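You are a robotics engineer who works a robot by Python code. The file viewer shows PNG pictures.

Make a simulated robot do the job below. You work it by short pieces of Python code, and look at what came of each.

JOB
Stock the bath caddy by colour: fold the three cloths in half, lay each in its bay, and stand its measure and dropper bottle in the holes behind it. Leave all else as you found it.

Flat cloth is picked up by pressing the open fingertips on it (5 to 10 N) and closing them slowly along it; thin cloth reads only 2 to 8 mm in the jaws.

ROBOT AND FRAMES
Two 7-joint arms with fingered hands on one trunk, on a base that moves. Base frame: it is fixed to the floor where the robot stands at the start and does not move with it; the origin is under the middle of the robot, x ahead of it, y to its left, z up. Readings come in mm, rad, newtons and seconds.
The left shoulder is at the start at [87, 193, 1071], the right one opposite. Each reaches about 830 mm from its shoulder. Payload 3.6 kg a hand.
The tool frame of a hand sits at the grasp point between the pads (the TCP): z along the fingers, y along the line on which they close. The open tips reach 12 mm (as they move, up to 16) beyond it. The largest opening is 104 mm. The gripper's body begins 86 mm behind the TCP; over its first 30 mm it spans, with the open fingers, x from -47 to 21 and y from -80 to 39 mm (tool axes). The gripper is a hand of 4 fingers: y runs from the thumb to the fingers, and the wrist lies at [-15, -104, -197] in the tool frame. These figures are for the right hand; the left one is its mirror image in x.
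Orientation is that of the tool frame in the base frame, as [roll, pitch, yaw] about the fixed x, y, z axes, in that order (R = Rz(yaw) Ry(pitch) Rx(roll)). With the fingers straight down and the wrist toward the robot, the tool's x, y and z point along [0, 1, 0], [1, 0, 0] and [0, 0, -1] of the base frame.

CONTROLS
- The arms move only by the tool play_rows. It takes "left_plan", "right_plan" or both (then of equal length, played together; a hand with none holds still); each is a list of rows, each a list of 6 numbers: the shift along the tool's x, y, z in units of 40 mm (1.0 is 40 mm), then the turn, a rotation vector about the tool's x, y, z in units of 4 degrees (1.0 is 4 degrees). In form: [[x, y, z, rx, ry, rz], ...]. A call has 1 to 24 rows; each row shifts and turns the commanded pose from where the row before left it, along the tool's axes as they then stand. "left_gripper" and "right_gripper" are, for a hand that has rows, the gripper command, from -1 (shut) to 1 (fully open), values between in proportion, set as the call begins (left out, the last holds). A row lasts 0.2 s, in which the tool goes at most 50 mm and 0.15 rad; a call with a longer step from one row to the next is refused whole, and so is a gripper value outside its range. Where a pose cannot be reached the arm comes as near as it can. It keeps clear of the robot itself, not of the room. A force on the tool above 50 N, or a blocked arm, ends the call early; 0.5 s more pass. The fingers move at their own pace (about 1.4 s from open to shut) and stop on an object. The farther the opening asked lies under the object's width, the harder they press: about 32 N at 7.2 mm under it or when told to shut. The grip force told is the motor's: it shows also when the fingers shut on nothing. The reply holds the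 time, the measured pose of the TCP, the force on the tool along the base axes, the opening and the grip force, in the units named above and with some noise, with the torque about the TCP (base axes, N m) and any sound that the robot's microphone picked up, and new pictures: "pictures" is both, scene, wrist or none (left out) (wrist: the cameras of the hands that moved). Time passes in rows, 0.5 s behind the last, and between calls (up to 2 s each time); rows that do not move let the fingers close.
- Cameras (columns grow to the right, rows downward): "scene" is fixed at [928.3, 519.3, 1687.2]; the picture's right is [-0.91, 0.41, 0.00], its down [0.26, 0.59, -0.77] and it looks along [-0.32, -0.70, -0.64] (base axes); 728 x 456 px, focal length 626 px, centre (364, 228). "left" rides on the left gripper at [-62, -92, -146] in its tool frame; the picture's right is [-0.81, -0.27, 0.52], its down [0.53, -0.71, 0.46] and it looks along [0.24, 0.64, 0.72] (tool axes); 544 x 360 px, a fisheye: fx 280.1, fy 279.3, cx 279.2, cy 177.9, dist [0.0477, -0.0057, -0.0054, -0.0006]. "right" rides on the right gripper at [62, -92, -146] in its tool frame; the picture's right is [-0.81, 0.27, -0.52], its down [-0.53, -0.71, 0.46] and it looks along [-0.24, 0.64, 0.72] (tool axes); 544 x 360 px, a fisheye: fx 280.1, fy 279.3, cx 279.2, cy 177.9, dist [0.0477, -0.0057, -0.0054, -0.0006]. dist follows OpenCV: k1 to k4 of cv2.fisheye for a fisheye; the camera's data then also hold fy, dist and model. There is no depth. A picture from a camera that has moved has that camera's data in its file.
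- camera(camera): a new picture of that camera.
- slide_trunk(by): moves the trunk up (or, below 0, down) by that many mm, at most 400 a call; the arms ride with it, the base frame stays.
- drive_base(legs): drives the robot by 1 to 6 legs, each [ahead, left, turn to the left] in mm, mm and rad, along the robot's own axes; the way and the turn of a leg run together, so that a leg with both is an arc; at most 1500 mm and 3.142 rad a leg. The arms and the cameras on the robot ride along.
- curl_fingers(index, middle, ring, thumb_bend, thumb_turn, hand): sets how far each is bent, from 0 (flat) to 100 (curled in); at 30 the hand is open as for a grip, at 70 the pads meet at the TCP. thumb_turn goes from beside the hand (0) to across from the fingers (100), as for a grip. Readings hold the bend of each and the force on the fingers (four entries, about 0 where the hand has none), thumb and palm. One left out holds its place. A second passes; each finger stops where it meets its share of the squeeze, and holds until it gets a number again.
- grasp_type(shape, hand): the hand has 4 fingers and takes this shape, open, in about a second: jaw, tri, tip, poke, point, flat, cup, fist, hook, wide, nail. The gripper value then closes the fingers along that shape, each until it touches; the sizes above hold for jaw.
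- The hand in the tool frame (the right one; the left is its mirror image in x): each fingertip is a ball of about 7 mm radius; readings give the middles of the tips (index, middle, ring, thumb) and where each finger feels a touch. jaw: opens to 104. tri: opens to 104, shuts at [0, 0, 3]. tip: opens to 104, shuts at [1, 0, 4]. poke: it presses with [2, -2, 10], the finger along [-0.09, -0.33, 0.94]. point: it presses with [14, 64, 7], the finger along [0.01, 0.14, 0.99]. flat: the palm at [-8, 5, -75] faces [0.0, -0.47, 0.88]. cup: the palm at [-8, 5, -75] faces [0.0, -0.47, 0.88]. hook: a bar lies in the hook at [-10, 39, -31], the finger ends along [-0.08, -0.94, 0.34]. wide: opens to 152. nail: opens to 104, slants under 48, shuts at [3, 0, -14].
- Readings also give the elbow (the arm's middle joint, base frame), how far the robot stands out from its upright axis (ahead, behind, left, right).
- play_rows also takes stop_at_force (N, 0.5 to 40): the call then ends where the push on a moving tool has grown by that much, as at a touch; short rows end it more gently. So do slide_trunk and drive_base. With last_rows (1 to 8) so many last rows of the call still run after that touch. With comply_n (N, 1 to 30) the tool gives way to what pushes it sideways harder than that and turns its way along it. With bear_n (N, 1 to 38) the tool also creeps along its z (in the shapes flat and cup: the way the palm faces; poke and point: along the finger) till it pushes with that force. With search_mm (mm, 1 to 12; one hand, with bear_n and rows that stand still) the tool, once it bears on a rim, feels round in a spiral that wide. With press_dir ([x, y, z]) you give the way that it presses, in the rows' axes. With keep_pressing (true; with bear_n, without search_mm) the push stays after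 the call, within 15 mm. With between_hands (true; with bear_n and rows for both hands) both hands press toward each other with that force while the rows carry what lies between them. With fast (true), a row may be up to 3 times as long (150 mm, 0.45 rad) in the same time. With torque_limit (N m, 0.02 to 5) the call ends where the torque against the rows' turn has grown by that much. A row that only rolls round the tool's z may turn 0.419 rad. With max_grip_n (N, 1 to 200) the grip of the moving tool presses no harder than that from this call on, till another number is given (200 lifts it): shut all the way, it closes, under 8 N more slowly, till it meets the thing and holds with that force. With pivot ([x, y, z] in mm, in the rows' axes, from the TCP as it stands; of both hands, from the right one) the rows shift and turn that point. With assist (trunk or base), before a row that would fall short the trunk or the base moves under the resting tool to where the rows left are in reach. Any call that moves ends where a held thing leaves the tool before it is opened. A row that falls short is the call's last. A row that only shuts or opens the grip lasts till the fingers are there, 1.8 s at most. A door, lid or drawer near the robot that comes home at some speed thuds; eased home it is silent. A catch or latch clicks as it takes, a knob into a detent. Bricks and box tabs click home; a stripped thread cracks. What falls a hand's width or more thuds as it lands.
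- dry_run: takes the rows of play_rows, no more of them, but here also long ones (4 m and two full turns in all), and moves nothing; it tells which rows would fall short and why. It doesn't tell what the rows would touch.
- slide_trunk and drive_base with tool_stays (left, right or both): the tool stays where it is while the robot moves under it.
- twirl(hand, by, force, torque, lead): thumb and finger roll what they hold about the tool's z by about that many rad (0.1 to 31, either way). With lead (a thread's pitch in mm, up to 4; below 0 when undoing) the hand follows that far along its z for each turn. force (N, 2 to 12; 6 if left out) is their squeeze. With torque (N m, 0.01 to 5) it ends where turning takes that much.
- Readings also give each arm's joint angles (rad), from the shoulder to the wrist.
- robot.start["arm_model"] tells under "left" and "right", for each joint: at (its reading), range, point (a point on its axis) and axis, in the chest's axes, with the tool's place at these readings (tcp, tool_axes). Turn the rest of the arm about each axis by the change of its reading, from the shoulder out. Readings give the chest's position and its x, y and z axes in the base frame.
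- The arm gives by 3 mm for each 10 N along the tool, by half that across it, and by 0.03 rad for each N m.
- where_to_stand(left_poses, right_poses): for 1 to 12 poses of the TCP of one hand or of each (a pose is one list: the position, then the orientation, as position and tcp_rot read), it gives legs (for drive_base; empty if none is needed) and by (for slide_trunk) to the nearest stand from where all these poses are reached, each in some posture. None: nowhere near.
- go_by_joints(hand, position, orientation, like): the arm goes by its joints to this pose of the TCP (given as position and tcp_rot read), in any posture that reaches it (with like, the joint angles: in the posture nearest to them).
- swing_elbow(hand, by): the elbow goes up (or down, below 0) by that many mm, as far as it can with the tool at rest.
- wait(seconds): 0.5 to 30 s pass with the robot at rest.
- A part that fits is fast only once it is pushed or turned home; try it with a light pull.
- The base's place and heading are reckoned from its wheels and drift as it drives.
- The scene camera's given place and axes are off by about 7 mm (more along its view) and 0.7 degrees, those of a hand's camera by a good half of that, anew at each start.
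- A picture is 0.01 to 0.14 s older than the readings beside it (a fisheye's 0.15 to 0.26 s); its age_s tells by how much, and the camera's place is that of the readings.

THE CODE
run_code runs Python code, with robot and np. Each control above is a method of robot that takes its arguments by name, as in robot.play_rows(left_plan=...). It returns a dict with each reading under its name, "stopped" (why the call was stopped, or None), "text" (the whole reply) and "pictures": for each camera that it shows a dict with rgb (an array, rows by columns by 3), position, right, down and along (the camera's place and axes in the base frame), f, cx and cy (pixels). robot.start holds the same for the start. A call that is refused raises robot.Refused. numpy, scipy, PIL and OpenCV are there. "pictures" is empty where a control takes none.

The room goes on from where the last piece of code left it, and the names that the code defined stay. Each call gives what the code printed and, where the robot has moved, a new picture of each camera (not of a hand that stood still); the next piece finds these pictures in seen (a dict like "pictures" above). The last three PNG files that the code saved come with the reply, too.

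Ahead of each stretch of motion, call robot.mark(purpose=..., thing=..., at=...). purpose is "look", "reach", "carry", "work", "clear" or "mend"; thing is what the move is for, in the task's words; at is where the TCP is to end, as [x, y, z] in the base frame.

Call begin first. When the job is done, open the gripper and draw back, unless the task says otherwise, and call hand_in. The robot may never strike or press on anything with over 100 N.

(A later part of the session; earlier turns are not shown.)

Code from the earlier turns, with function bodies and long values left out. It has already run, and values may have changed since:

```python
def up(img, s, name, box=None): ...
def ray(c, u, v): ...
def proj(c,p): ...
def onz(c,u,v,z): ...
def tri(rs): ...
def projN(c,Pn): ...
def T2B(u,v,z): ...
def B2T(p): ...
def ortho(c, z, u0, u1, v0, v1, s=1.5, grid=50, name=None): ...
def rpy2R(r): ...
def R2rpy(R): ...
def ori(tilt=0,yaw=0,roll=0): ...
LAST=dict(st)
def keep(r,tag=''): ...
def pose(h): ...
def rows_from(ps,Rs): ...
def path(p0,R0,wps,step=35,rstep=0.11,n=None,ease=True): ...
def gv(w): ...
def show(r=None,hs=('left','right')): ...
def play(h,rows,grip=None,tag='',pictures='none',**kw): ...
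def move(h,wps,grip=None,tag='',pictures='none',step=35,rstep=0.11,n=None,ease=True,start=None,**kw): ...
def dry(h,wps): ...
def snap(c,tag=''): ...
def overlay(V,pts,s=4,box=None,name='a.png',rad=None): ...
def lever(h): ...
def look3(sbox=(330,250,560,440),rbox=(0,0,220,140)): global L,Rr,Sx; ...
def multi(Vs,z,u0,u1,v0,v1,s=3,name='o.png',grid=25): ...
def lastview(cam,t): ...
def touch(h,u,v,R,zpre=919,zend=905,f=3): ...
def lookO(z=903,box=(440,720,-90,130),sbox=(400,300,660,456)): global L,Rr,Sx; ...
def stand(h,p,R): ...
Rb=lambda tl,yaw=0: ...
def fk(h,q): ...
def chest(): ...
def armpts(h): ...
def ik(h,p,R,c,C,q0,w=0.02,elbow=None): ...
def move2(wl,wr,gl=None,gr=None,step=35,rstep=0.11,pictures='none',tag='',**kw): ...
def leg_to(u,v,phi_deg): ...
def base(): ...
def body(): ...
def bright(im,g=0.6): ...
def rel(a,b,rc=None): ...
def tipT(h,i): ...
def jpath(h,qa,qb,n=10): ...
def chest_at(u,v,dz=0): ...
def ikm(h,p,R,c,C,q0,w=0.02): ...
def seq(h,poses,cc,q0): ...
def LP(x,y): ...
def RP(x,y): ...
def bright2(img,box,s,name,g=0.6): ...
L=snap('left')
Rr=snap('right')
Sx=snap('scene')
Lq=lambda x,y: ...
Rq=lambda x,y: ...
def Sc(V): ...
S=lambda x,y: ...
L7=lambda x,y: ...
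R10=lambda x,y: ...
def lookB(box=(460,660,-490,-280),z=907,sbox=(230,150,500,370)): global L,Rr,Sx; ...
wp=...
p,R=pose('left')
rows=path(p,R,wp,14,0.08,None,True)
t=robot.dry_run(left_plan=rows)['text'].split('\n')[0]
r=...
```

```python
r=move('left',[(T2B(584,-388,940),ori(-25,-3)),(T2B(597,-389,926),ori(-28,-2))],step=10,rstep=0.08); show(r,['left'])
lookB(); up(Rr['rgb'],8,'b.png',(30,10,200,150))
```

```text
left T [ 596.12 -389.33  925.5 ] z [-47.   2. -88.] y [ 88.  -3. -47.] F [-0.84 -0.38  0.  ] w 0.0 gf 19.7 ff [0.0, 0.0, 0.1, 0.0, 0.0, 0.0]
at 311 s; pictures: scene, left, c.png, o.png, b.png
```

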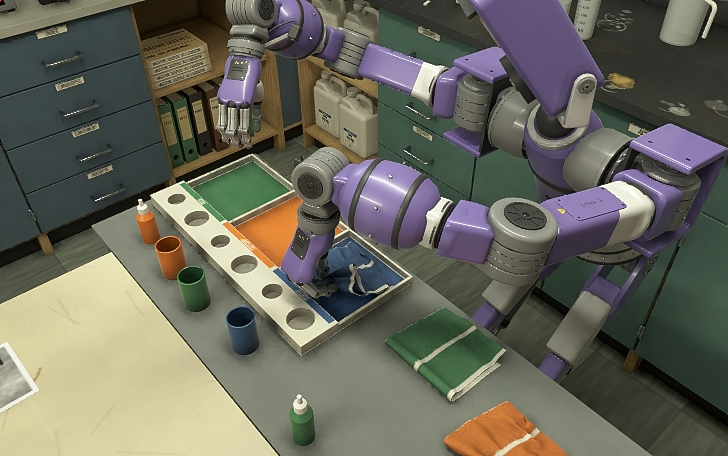

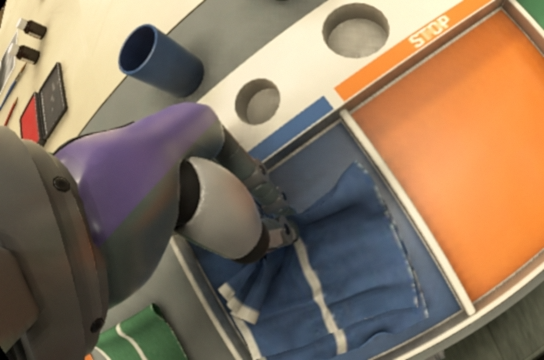

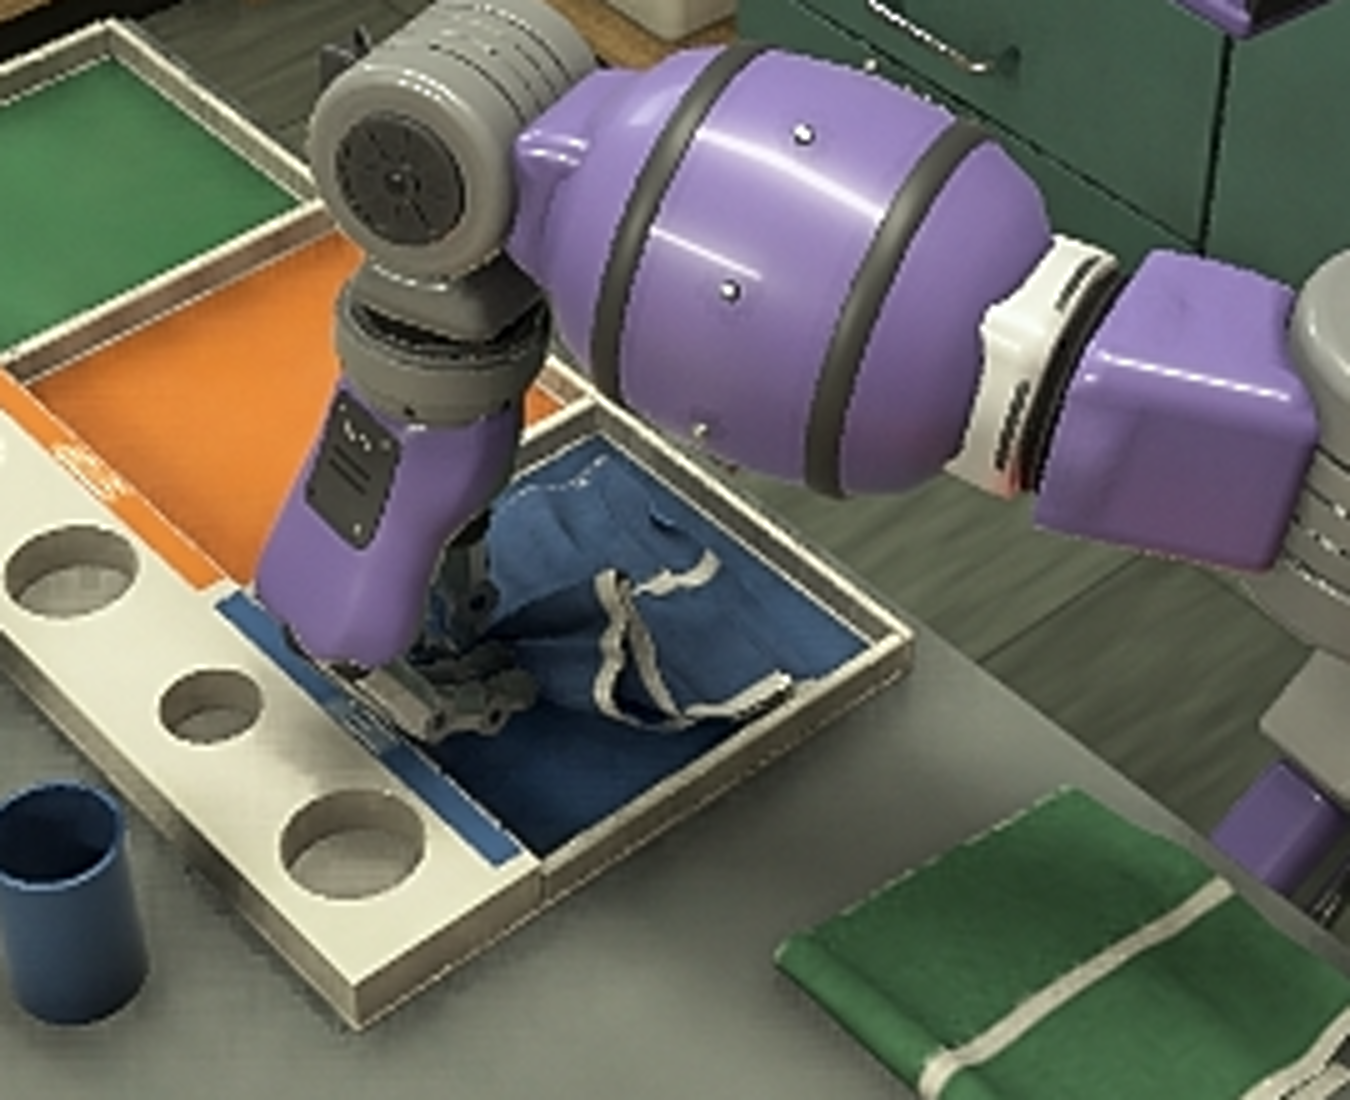

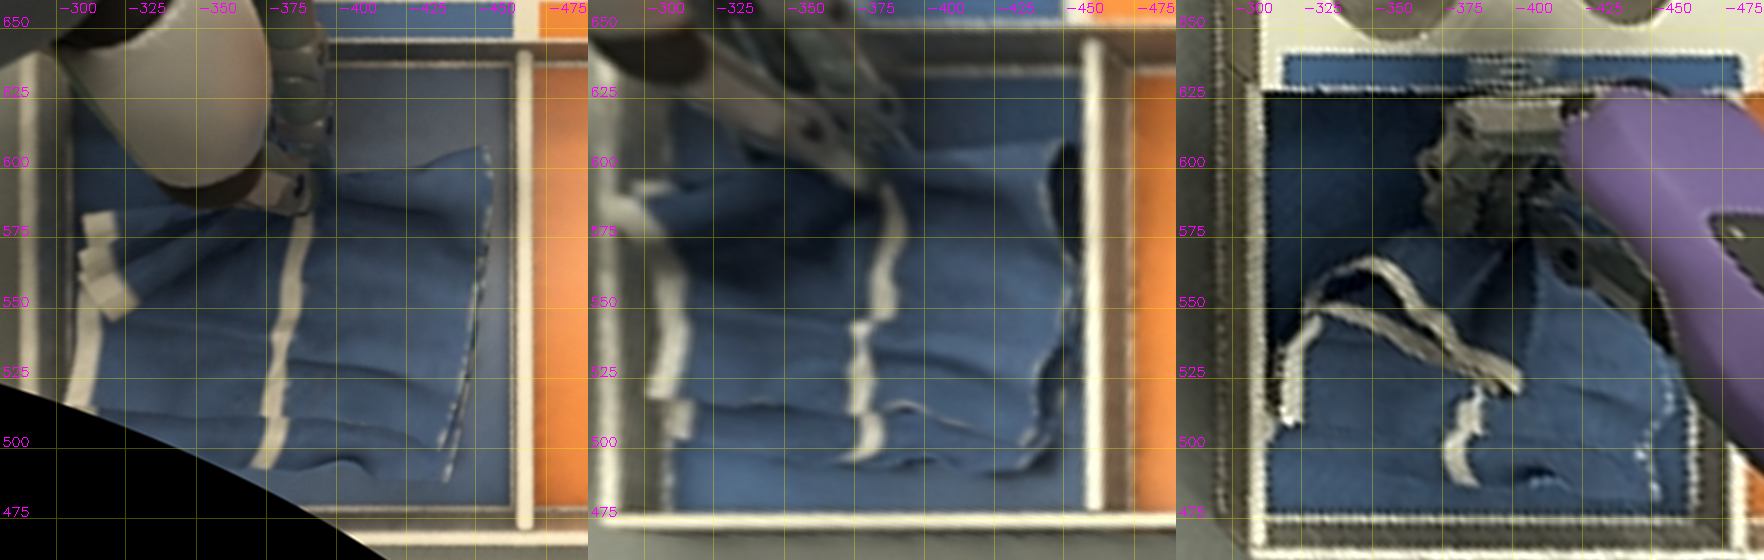

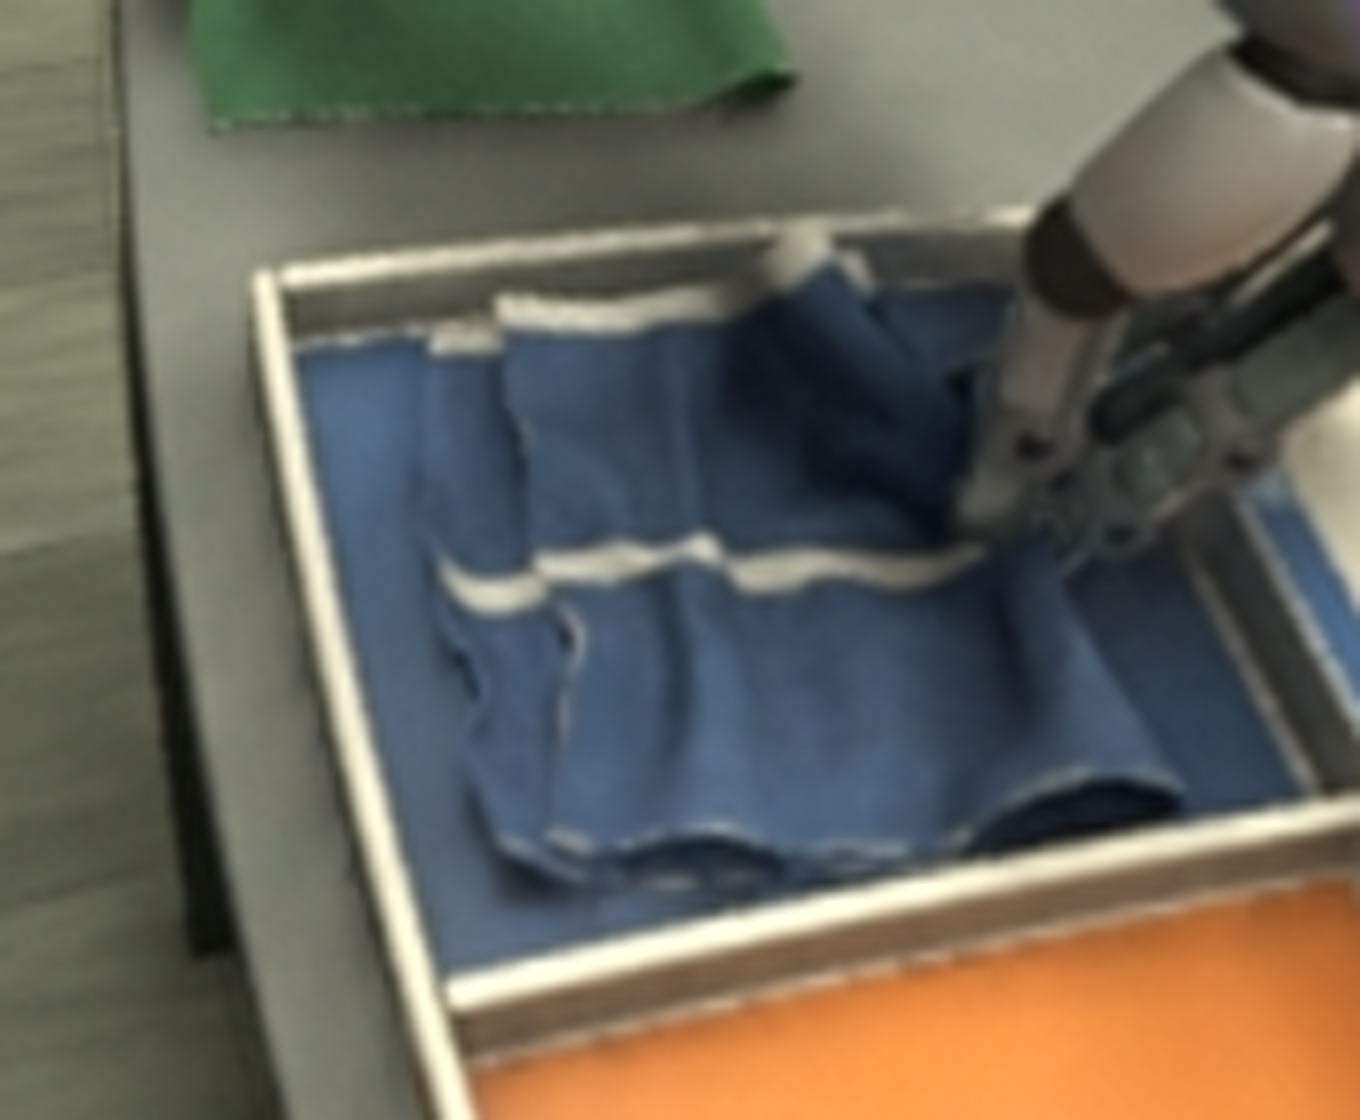

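```python
lookB()
print(pose('left'), B2T(pose('left')[0]))
for i in range(4): print(i, tipT('left',i))
import inspect
```

```text
(array([ 682.5, -202.8,  925.5]), array([[-0.25,  0.85, -0.45],
       [ 0.97,  0.22, -0.12],
       [ 0.  , -0.47, -0.88]])) [ 596.12 -389.33  925.5 ]
0 [ 600.69 -394.78  915.71]
1 [ 594.23 -376.85  924.96]
2 [ 597.36 -362.76  925.86]
3 [ 592.16 -392.39  925.5 ]
at 313 s; pictures: a.png, c.png, o.png
```

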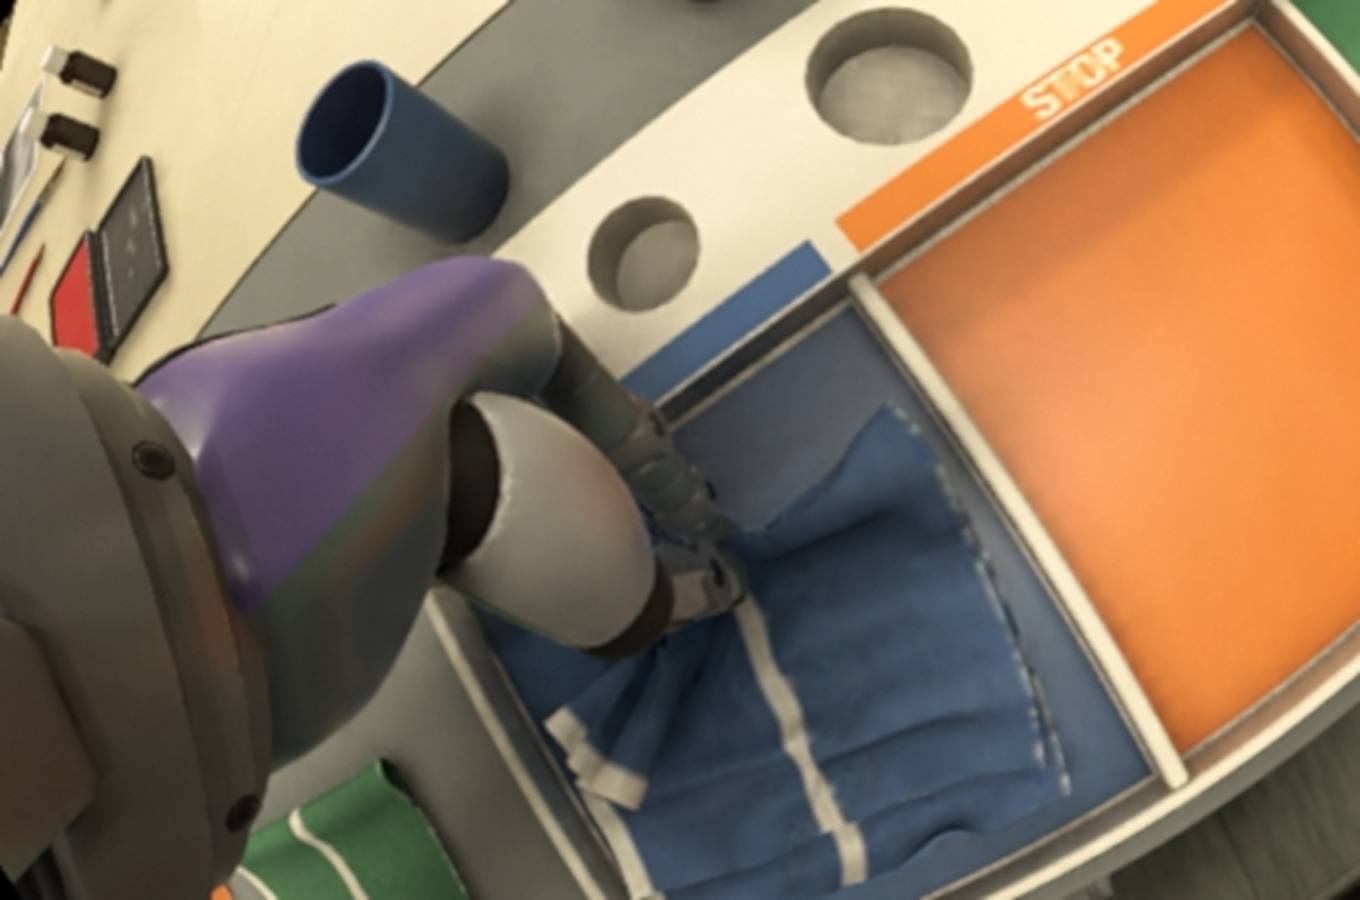

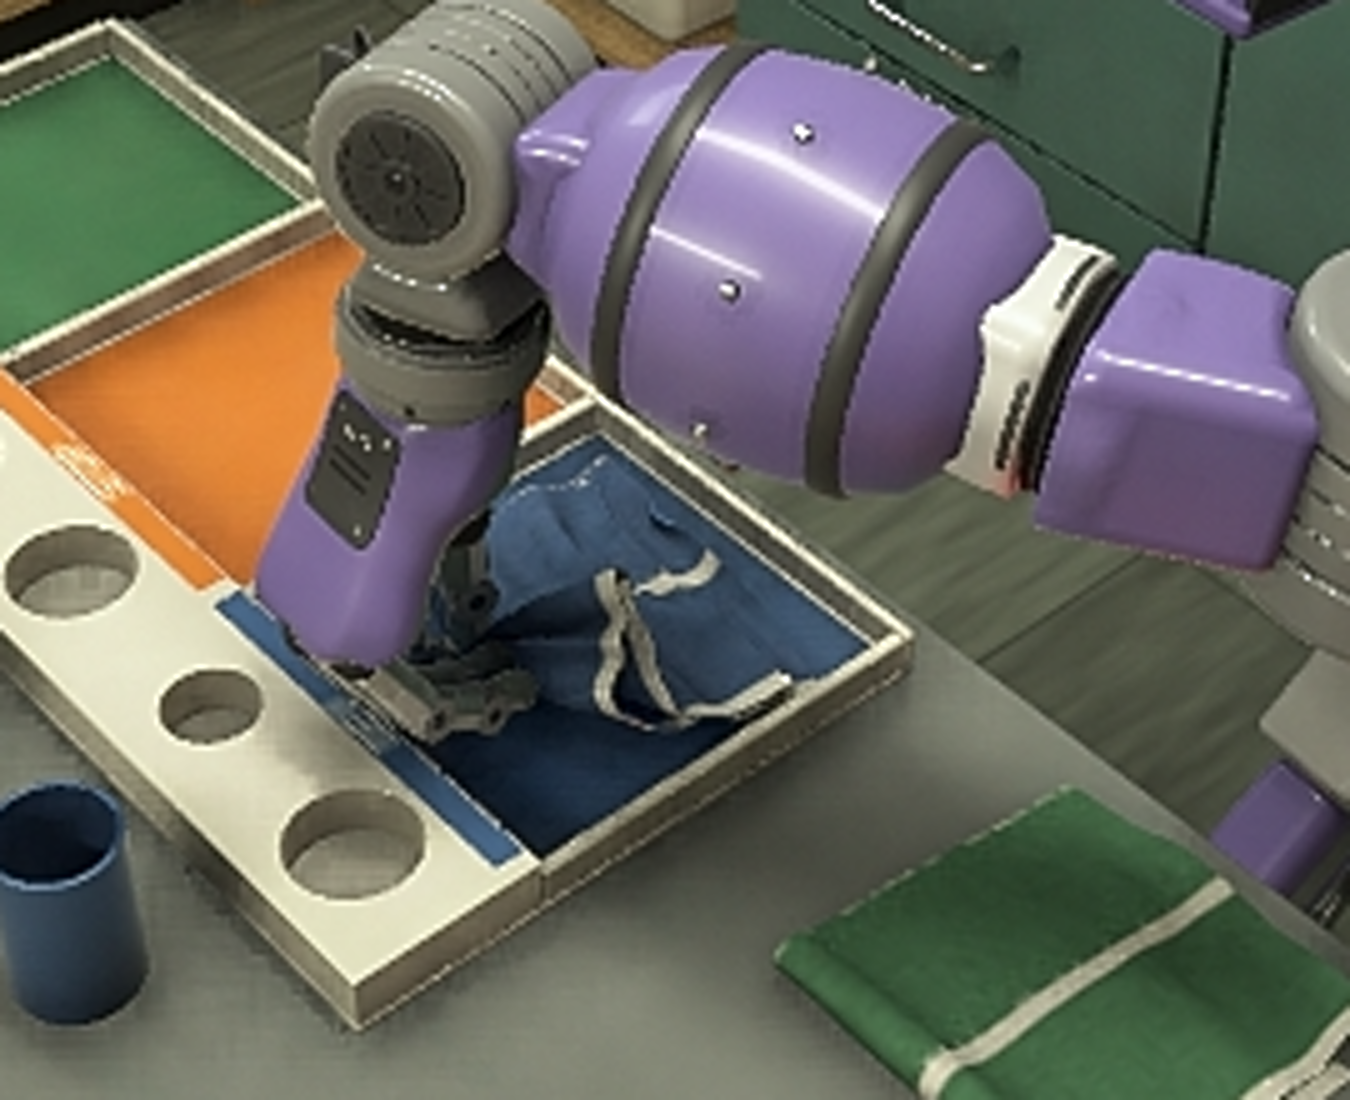

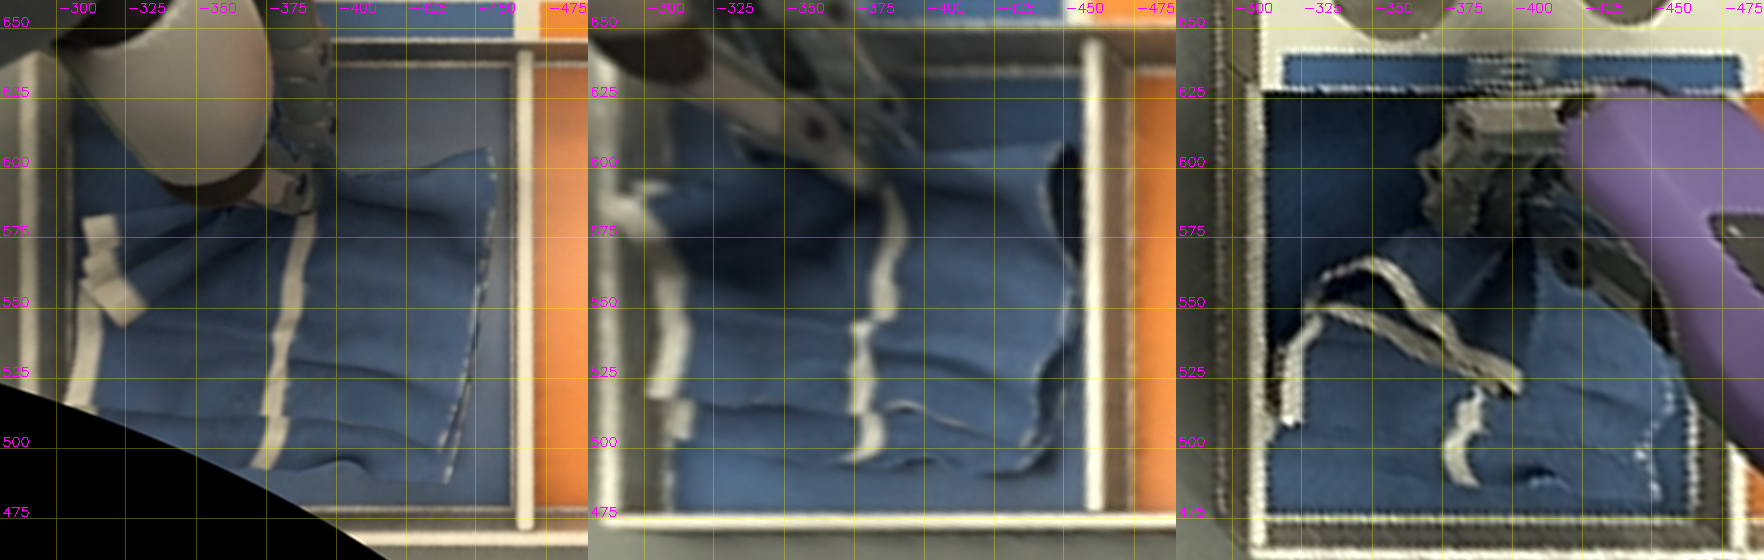

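```python
robot.mark(purpose='clear',thing='blue cloth',at=list(T2B(596,-389,960)))
r=move('left',[(T2B(595,-389,927),ori(-19,-2))],grip=gv(36),n=5,ease=False,max_grip_n=200)
show(r,['left'])
for i in range(4): print(i, tipT('left',i))
lookB()
```

```text
left T [ 591.02 -390.32  930.1 ] z [-32.   1. -95.] y [ 95.  -3. -32.] F [-10.04   0.28   6.5 ] w 36.6 gf 0.1 ff [0.0, 11.7, 0.1, 0.0, 0.0, 0.0]
0 [ 612.88 -397.28  918.34]
1 [ 615.24 -380.86  918.91]
2 [ 616.29 -363.39  921.74]
3 [ 565.7  -389.22  936.31]
at 315 s; pictures: scene, left, a.png, c.png, o.png
```

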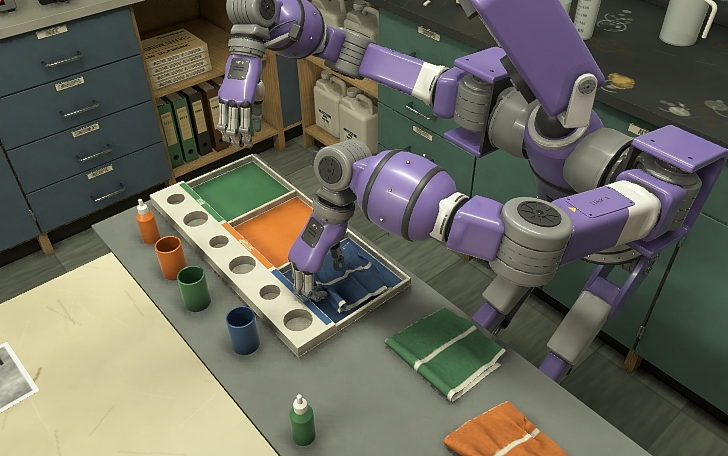

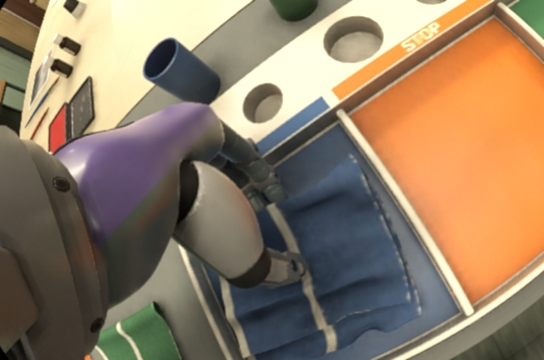

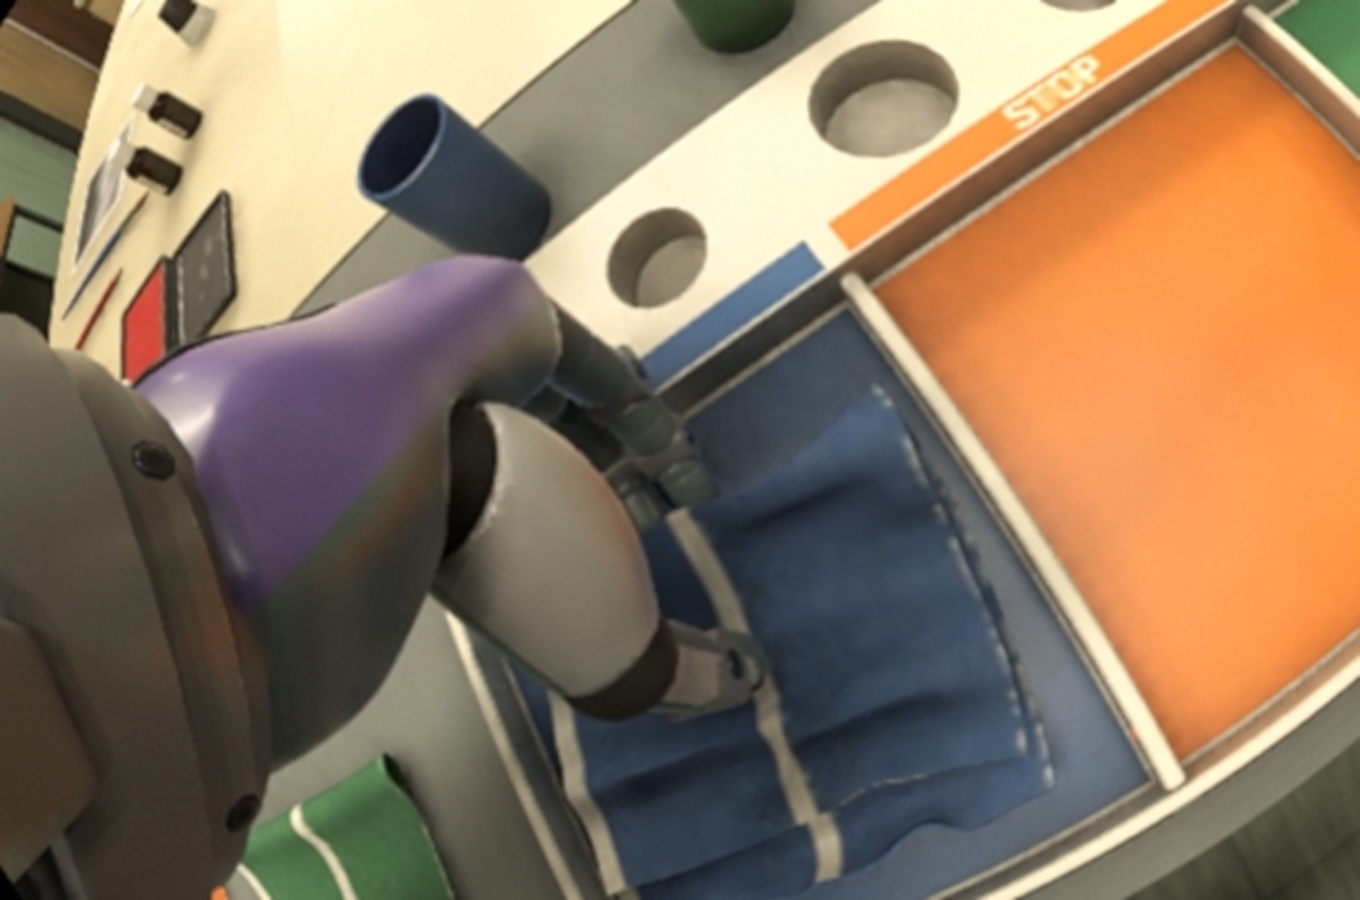

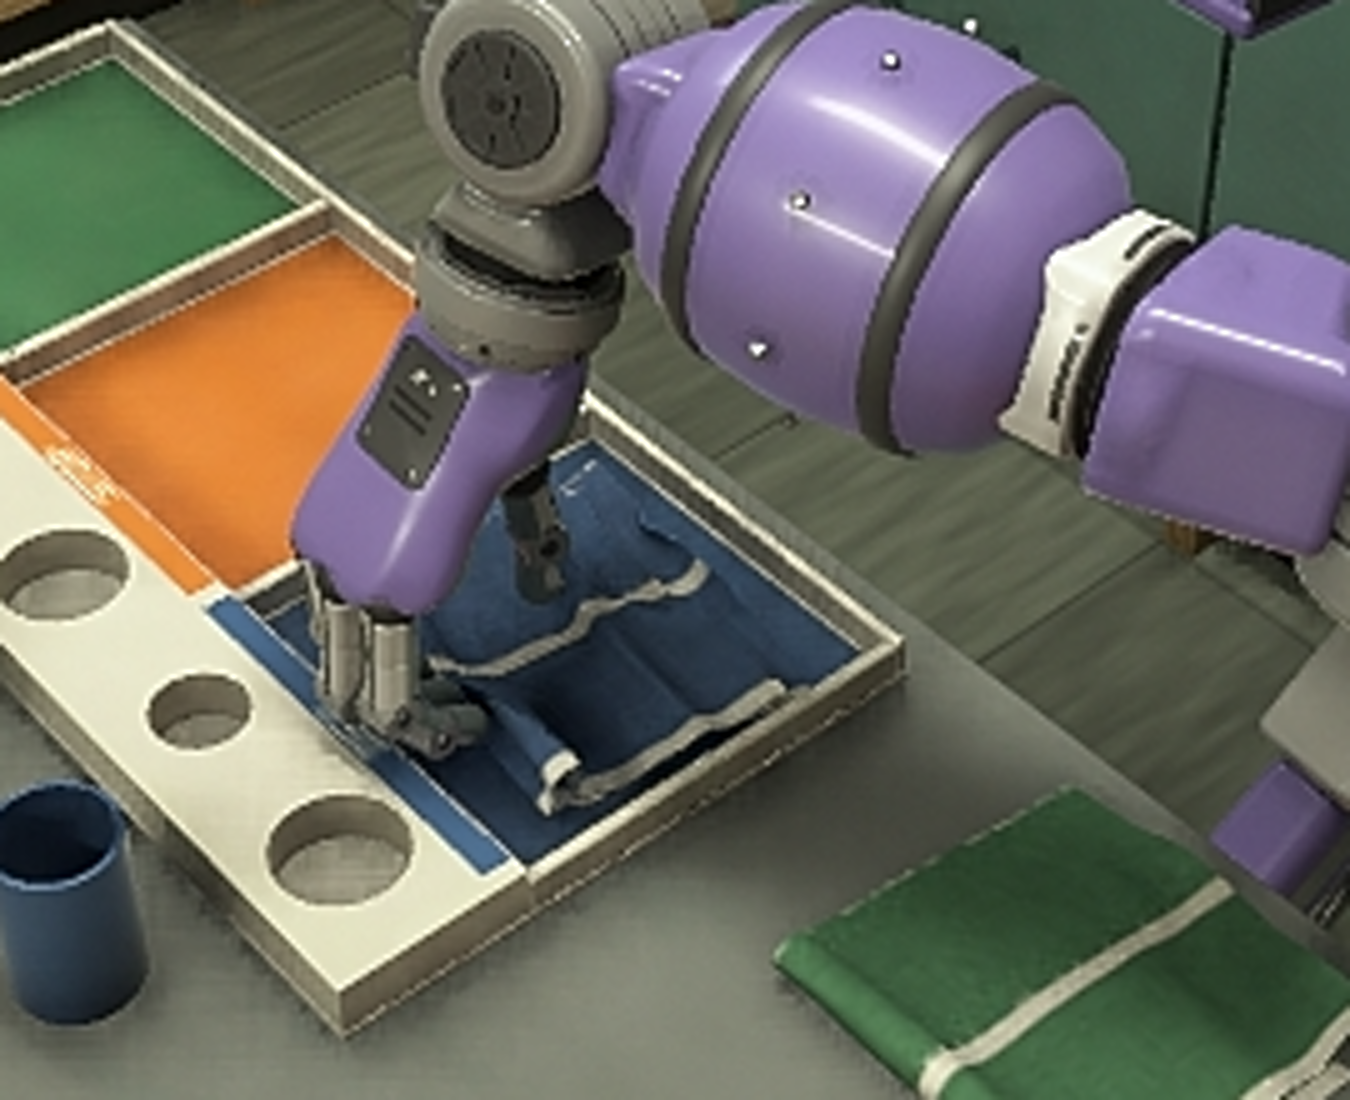

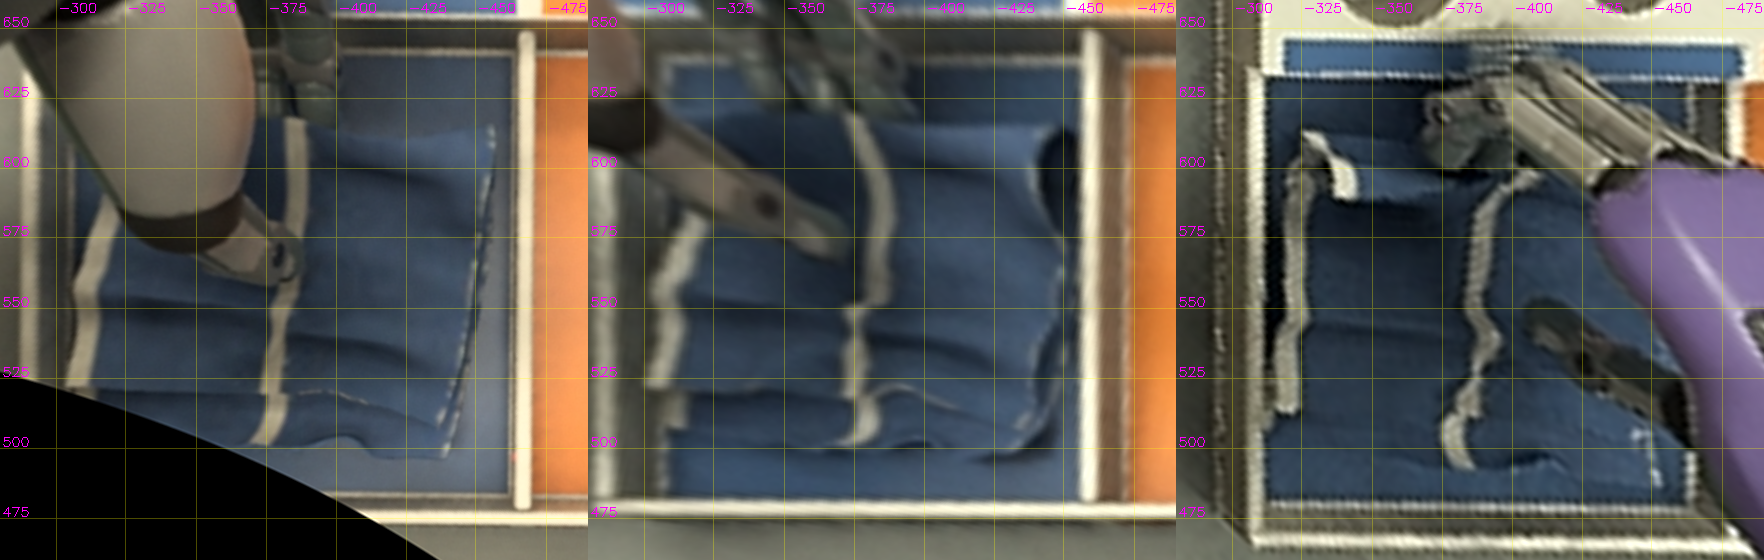

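```python
robot.mark(purpose='work',thing='blue cloth',at=list(T2B(530,-380,940)))
r=move('left',[(T2B(586,-389,940),ori(-17,-2)),(T2B(570,-386,952),ori(-15,-2)),(T2B(532,-380,942),ori(-13,-2))],step=14)
show(r,['left'])
for i in range(4): print(i, tipT('left',i))
lookB()
```

```text
left T [ 536.98 -378.38  941.1 ] z [-23.   0. -97.] y [ 97.  -3. -23.] F [-0.4   0.75 -0.1 ] w 36.0 gf 0.1 ff [0.0, 0.0, 0.1, 0.1, 0.0, 0.0]
0 [ 559.84 -385.36  931.44]
1 [ 560.91 -367.98  932.19]
2 [ 562.51 -351.61  935.28]
3 [ 511.19 -377.33  944.96]
at 317 s; pictures: scene, left, a.png, c.png, o.png
```

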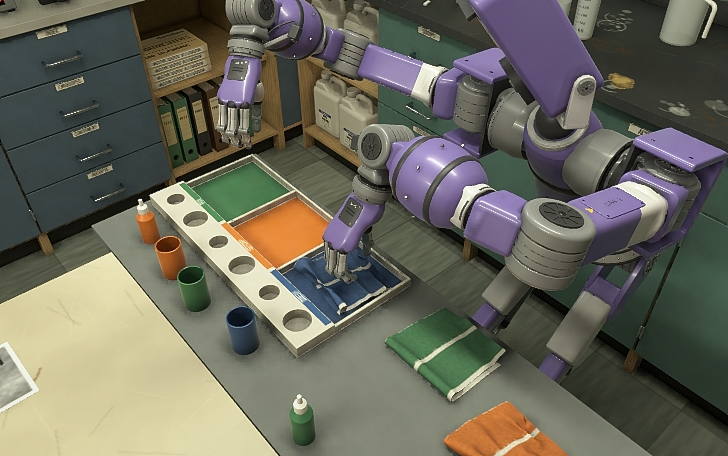

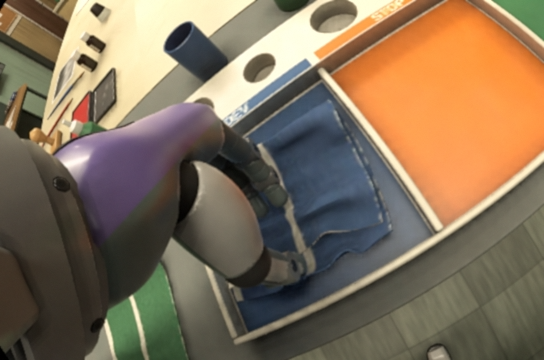

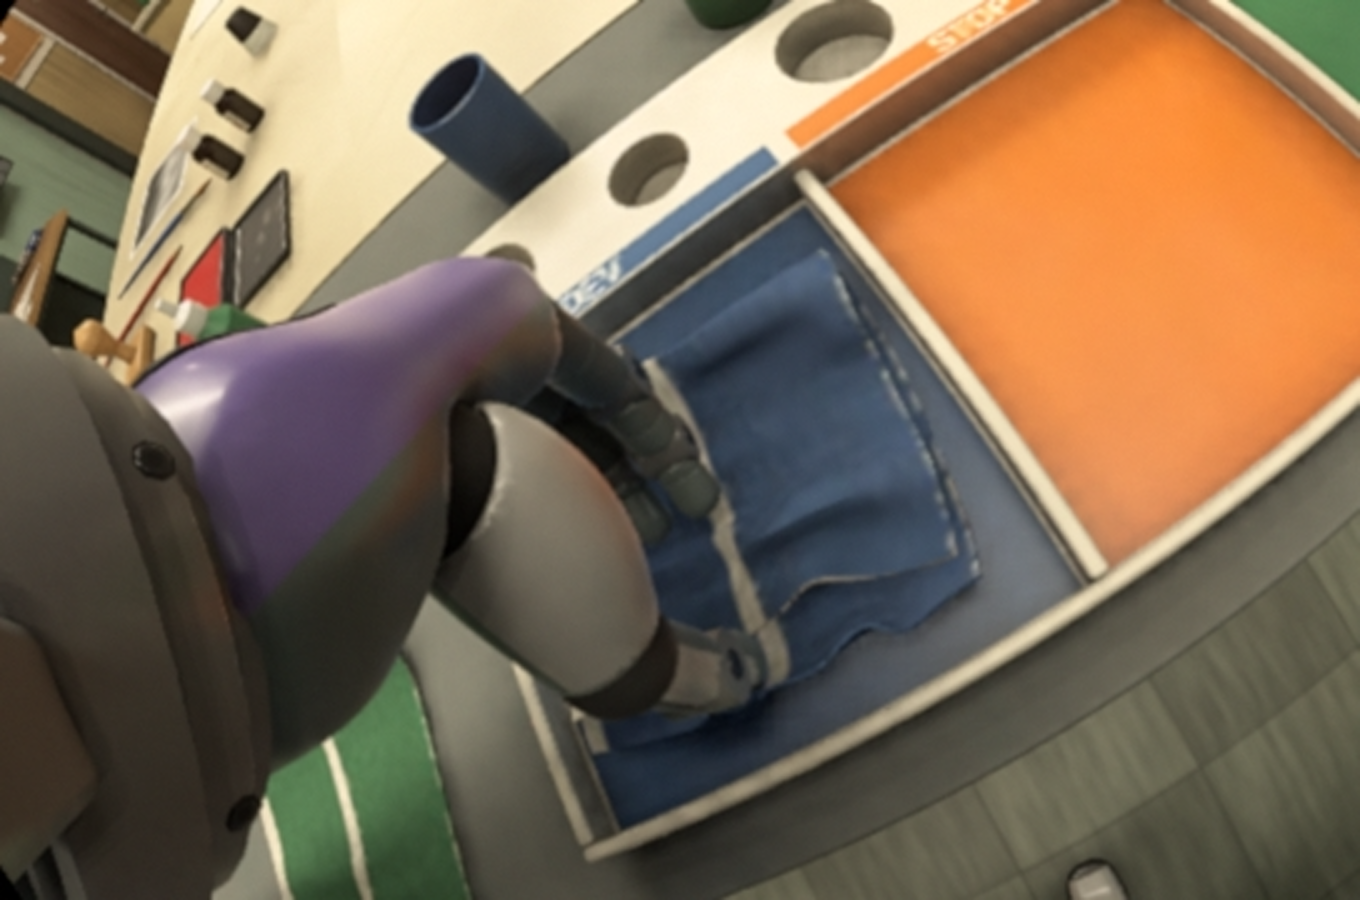

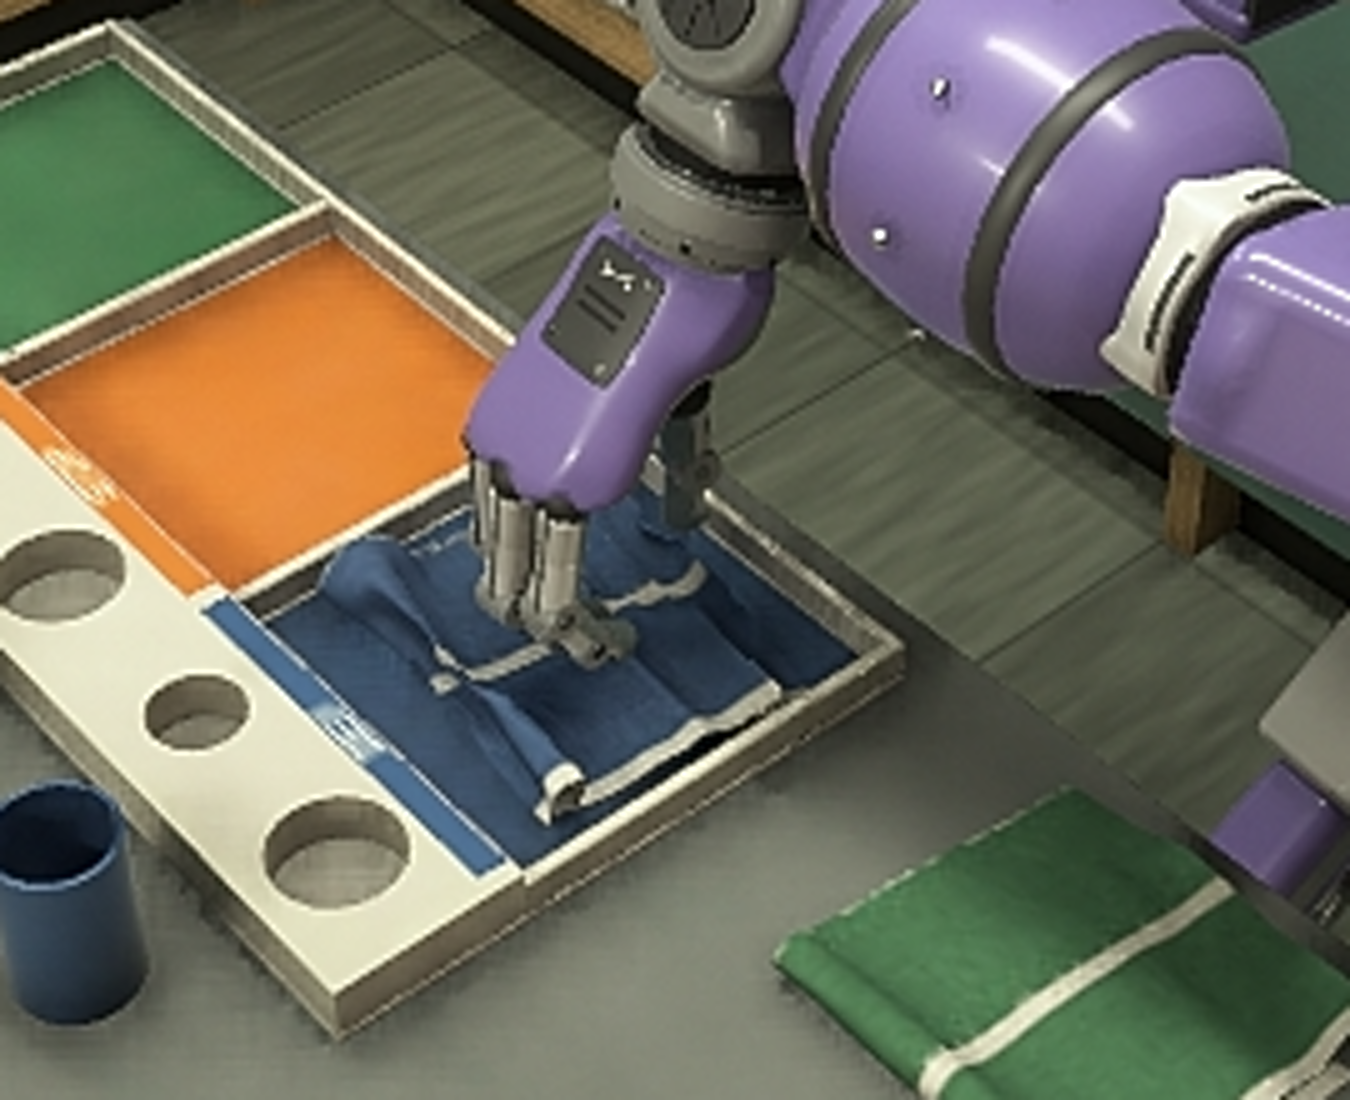

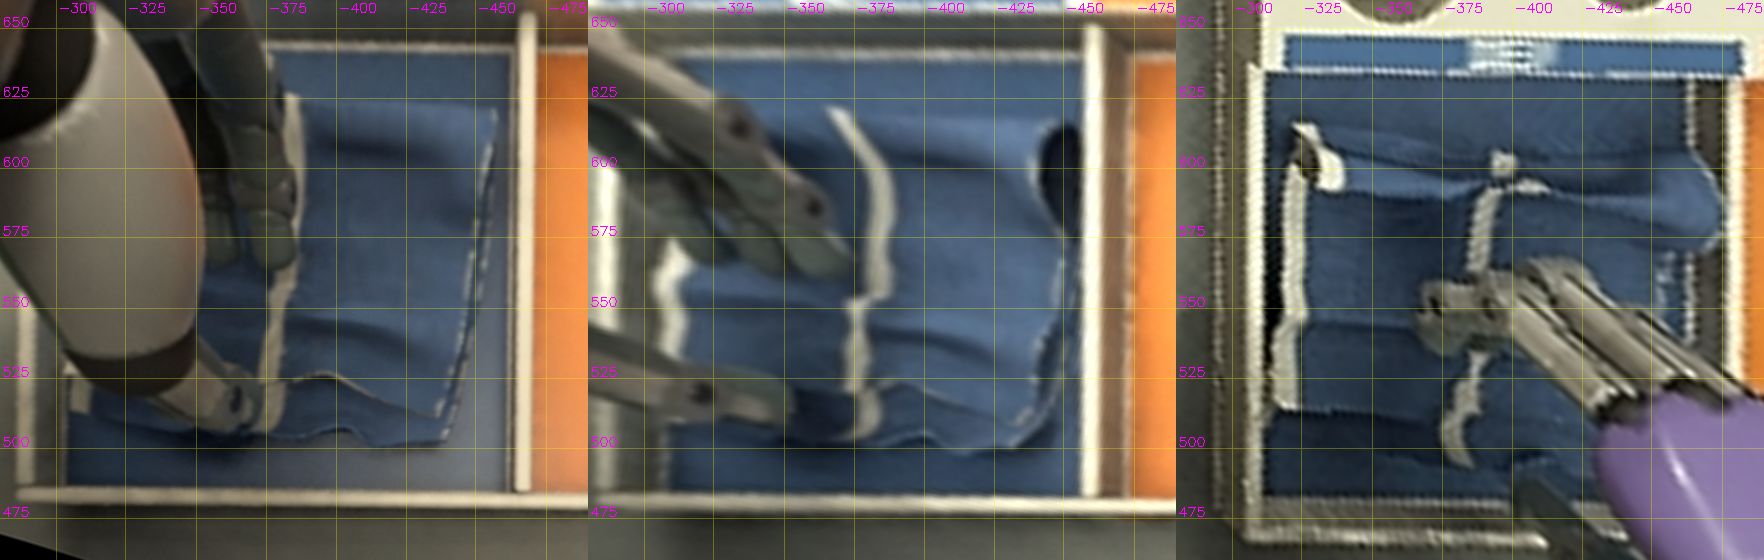

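```python
R=ori(-13,-2)
r=move('left',[(T2B(537,-382,930),R)],step=8,ease=False)
r=move('left',[(T2B(537,-382,918),R)],step=3,ease=False,stop_at_force=1.5)
show(r,['left'])
for i in range(4): print(i, tipT('left',i))
p=B2T(pose('left')[0])
r=move('left',[(T2B(p[0]-13,p[1]-1,p[2]),R)],step=4,ease=False)
show(r,['left'])
lookB()
```

```text
STOPPED: stopped in row 4 (left hand): the force on the tool changed by as much as was asked; the commanded pose now lies on the row's line, as far along as the tool got
left T [ 539.32 -382.1   923.9 ] z [-22.   1. -98.] y [ 97.  -3. -22.] F [0.77 0.5  0.  ] w 35.6 gf 0.1 ff [0.0, 0.0, 0.0, 0.1, 0.0, 0.1]
0 [ 562.29 -389.07  914.52]
1 [ 563.37 -371.69  915.35]
2 [ 564.94 -355.34  918.51]
3 [ 513.47 -381.04  927.42]
left T [ 525.07 -383.7   922.8 ] z [-22.   1. -98.] y [ 97.  -3. -22.] F [0.17 0.57 3.5 ] w 36.2 gf 0.1 ff [0.1, 0.0, 0.0, 0.0, 0.1, 0.0]
at 320 s; pictures: scene, left, a.png, c.png, o.png
```

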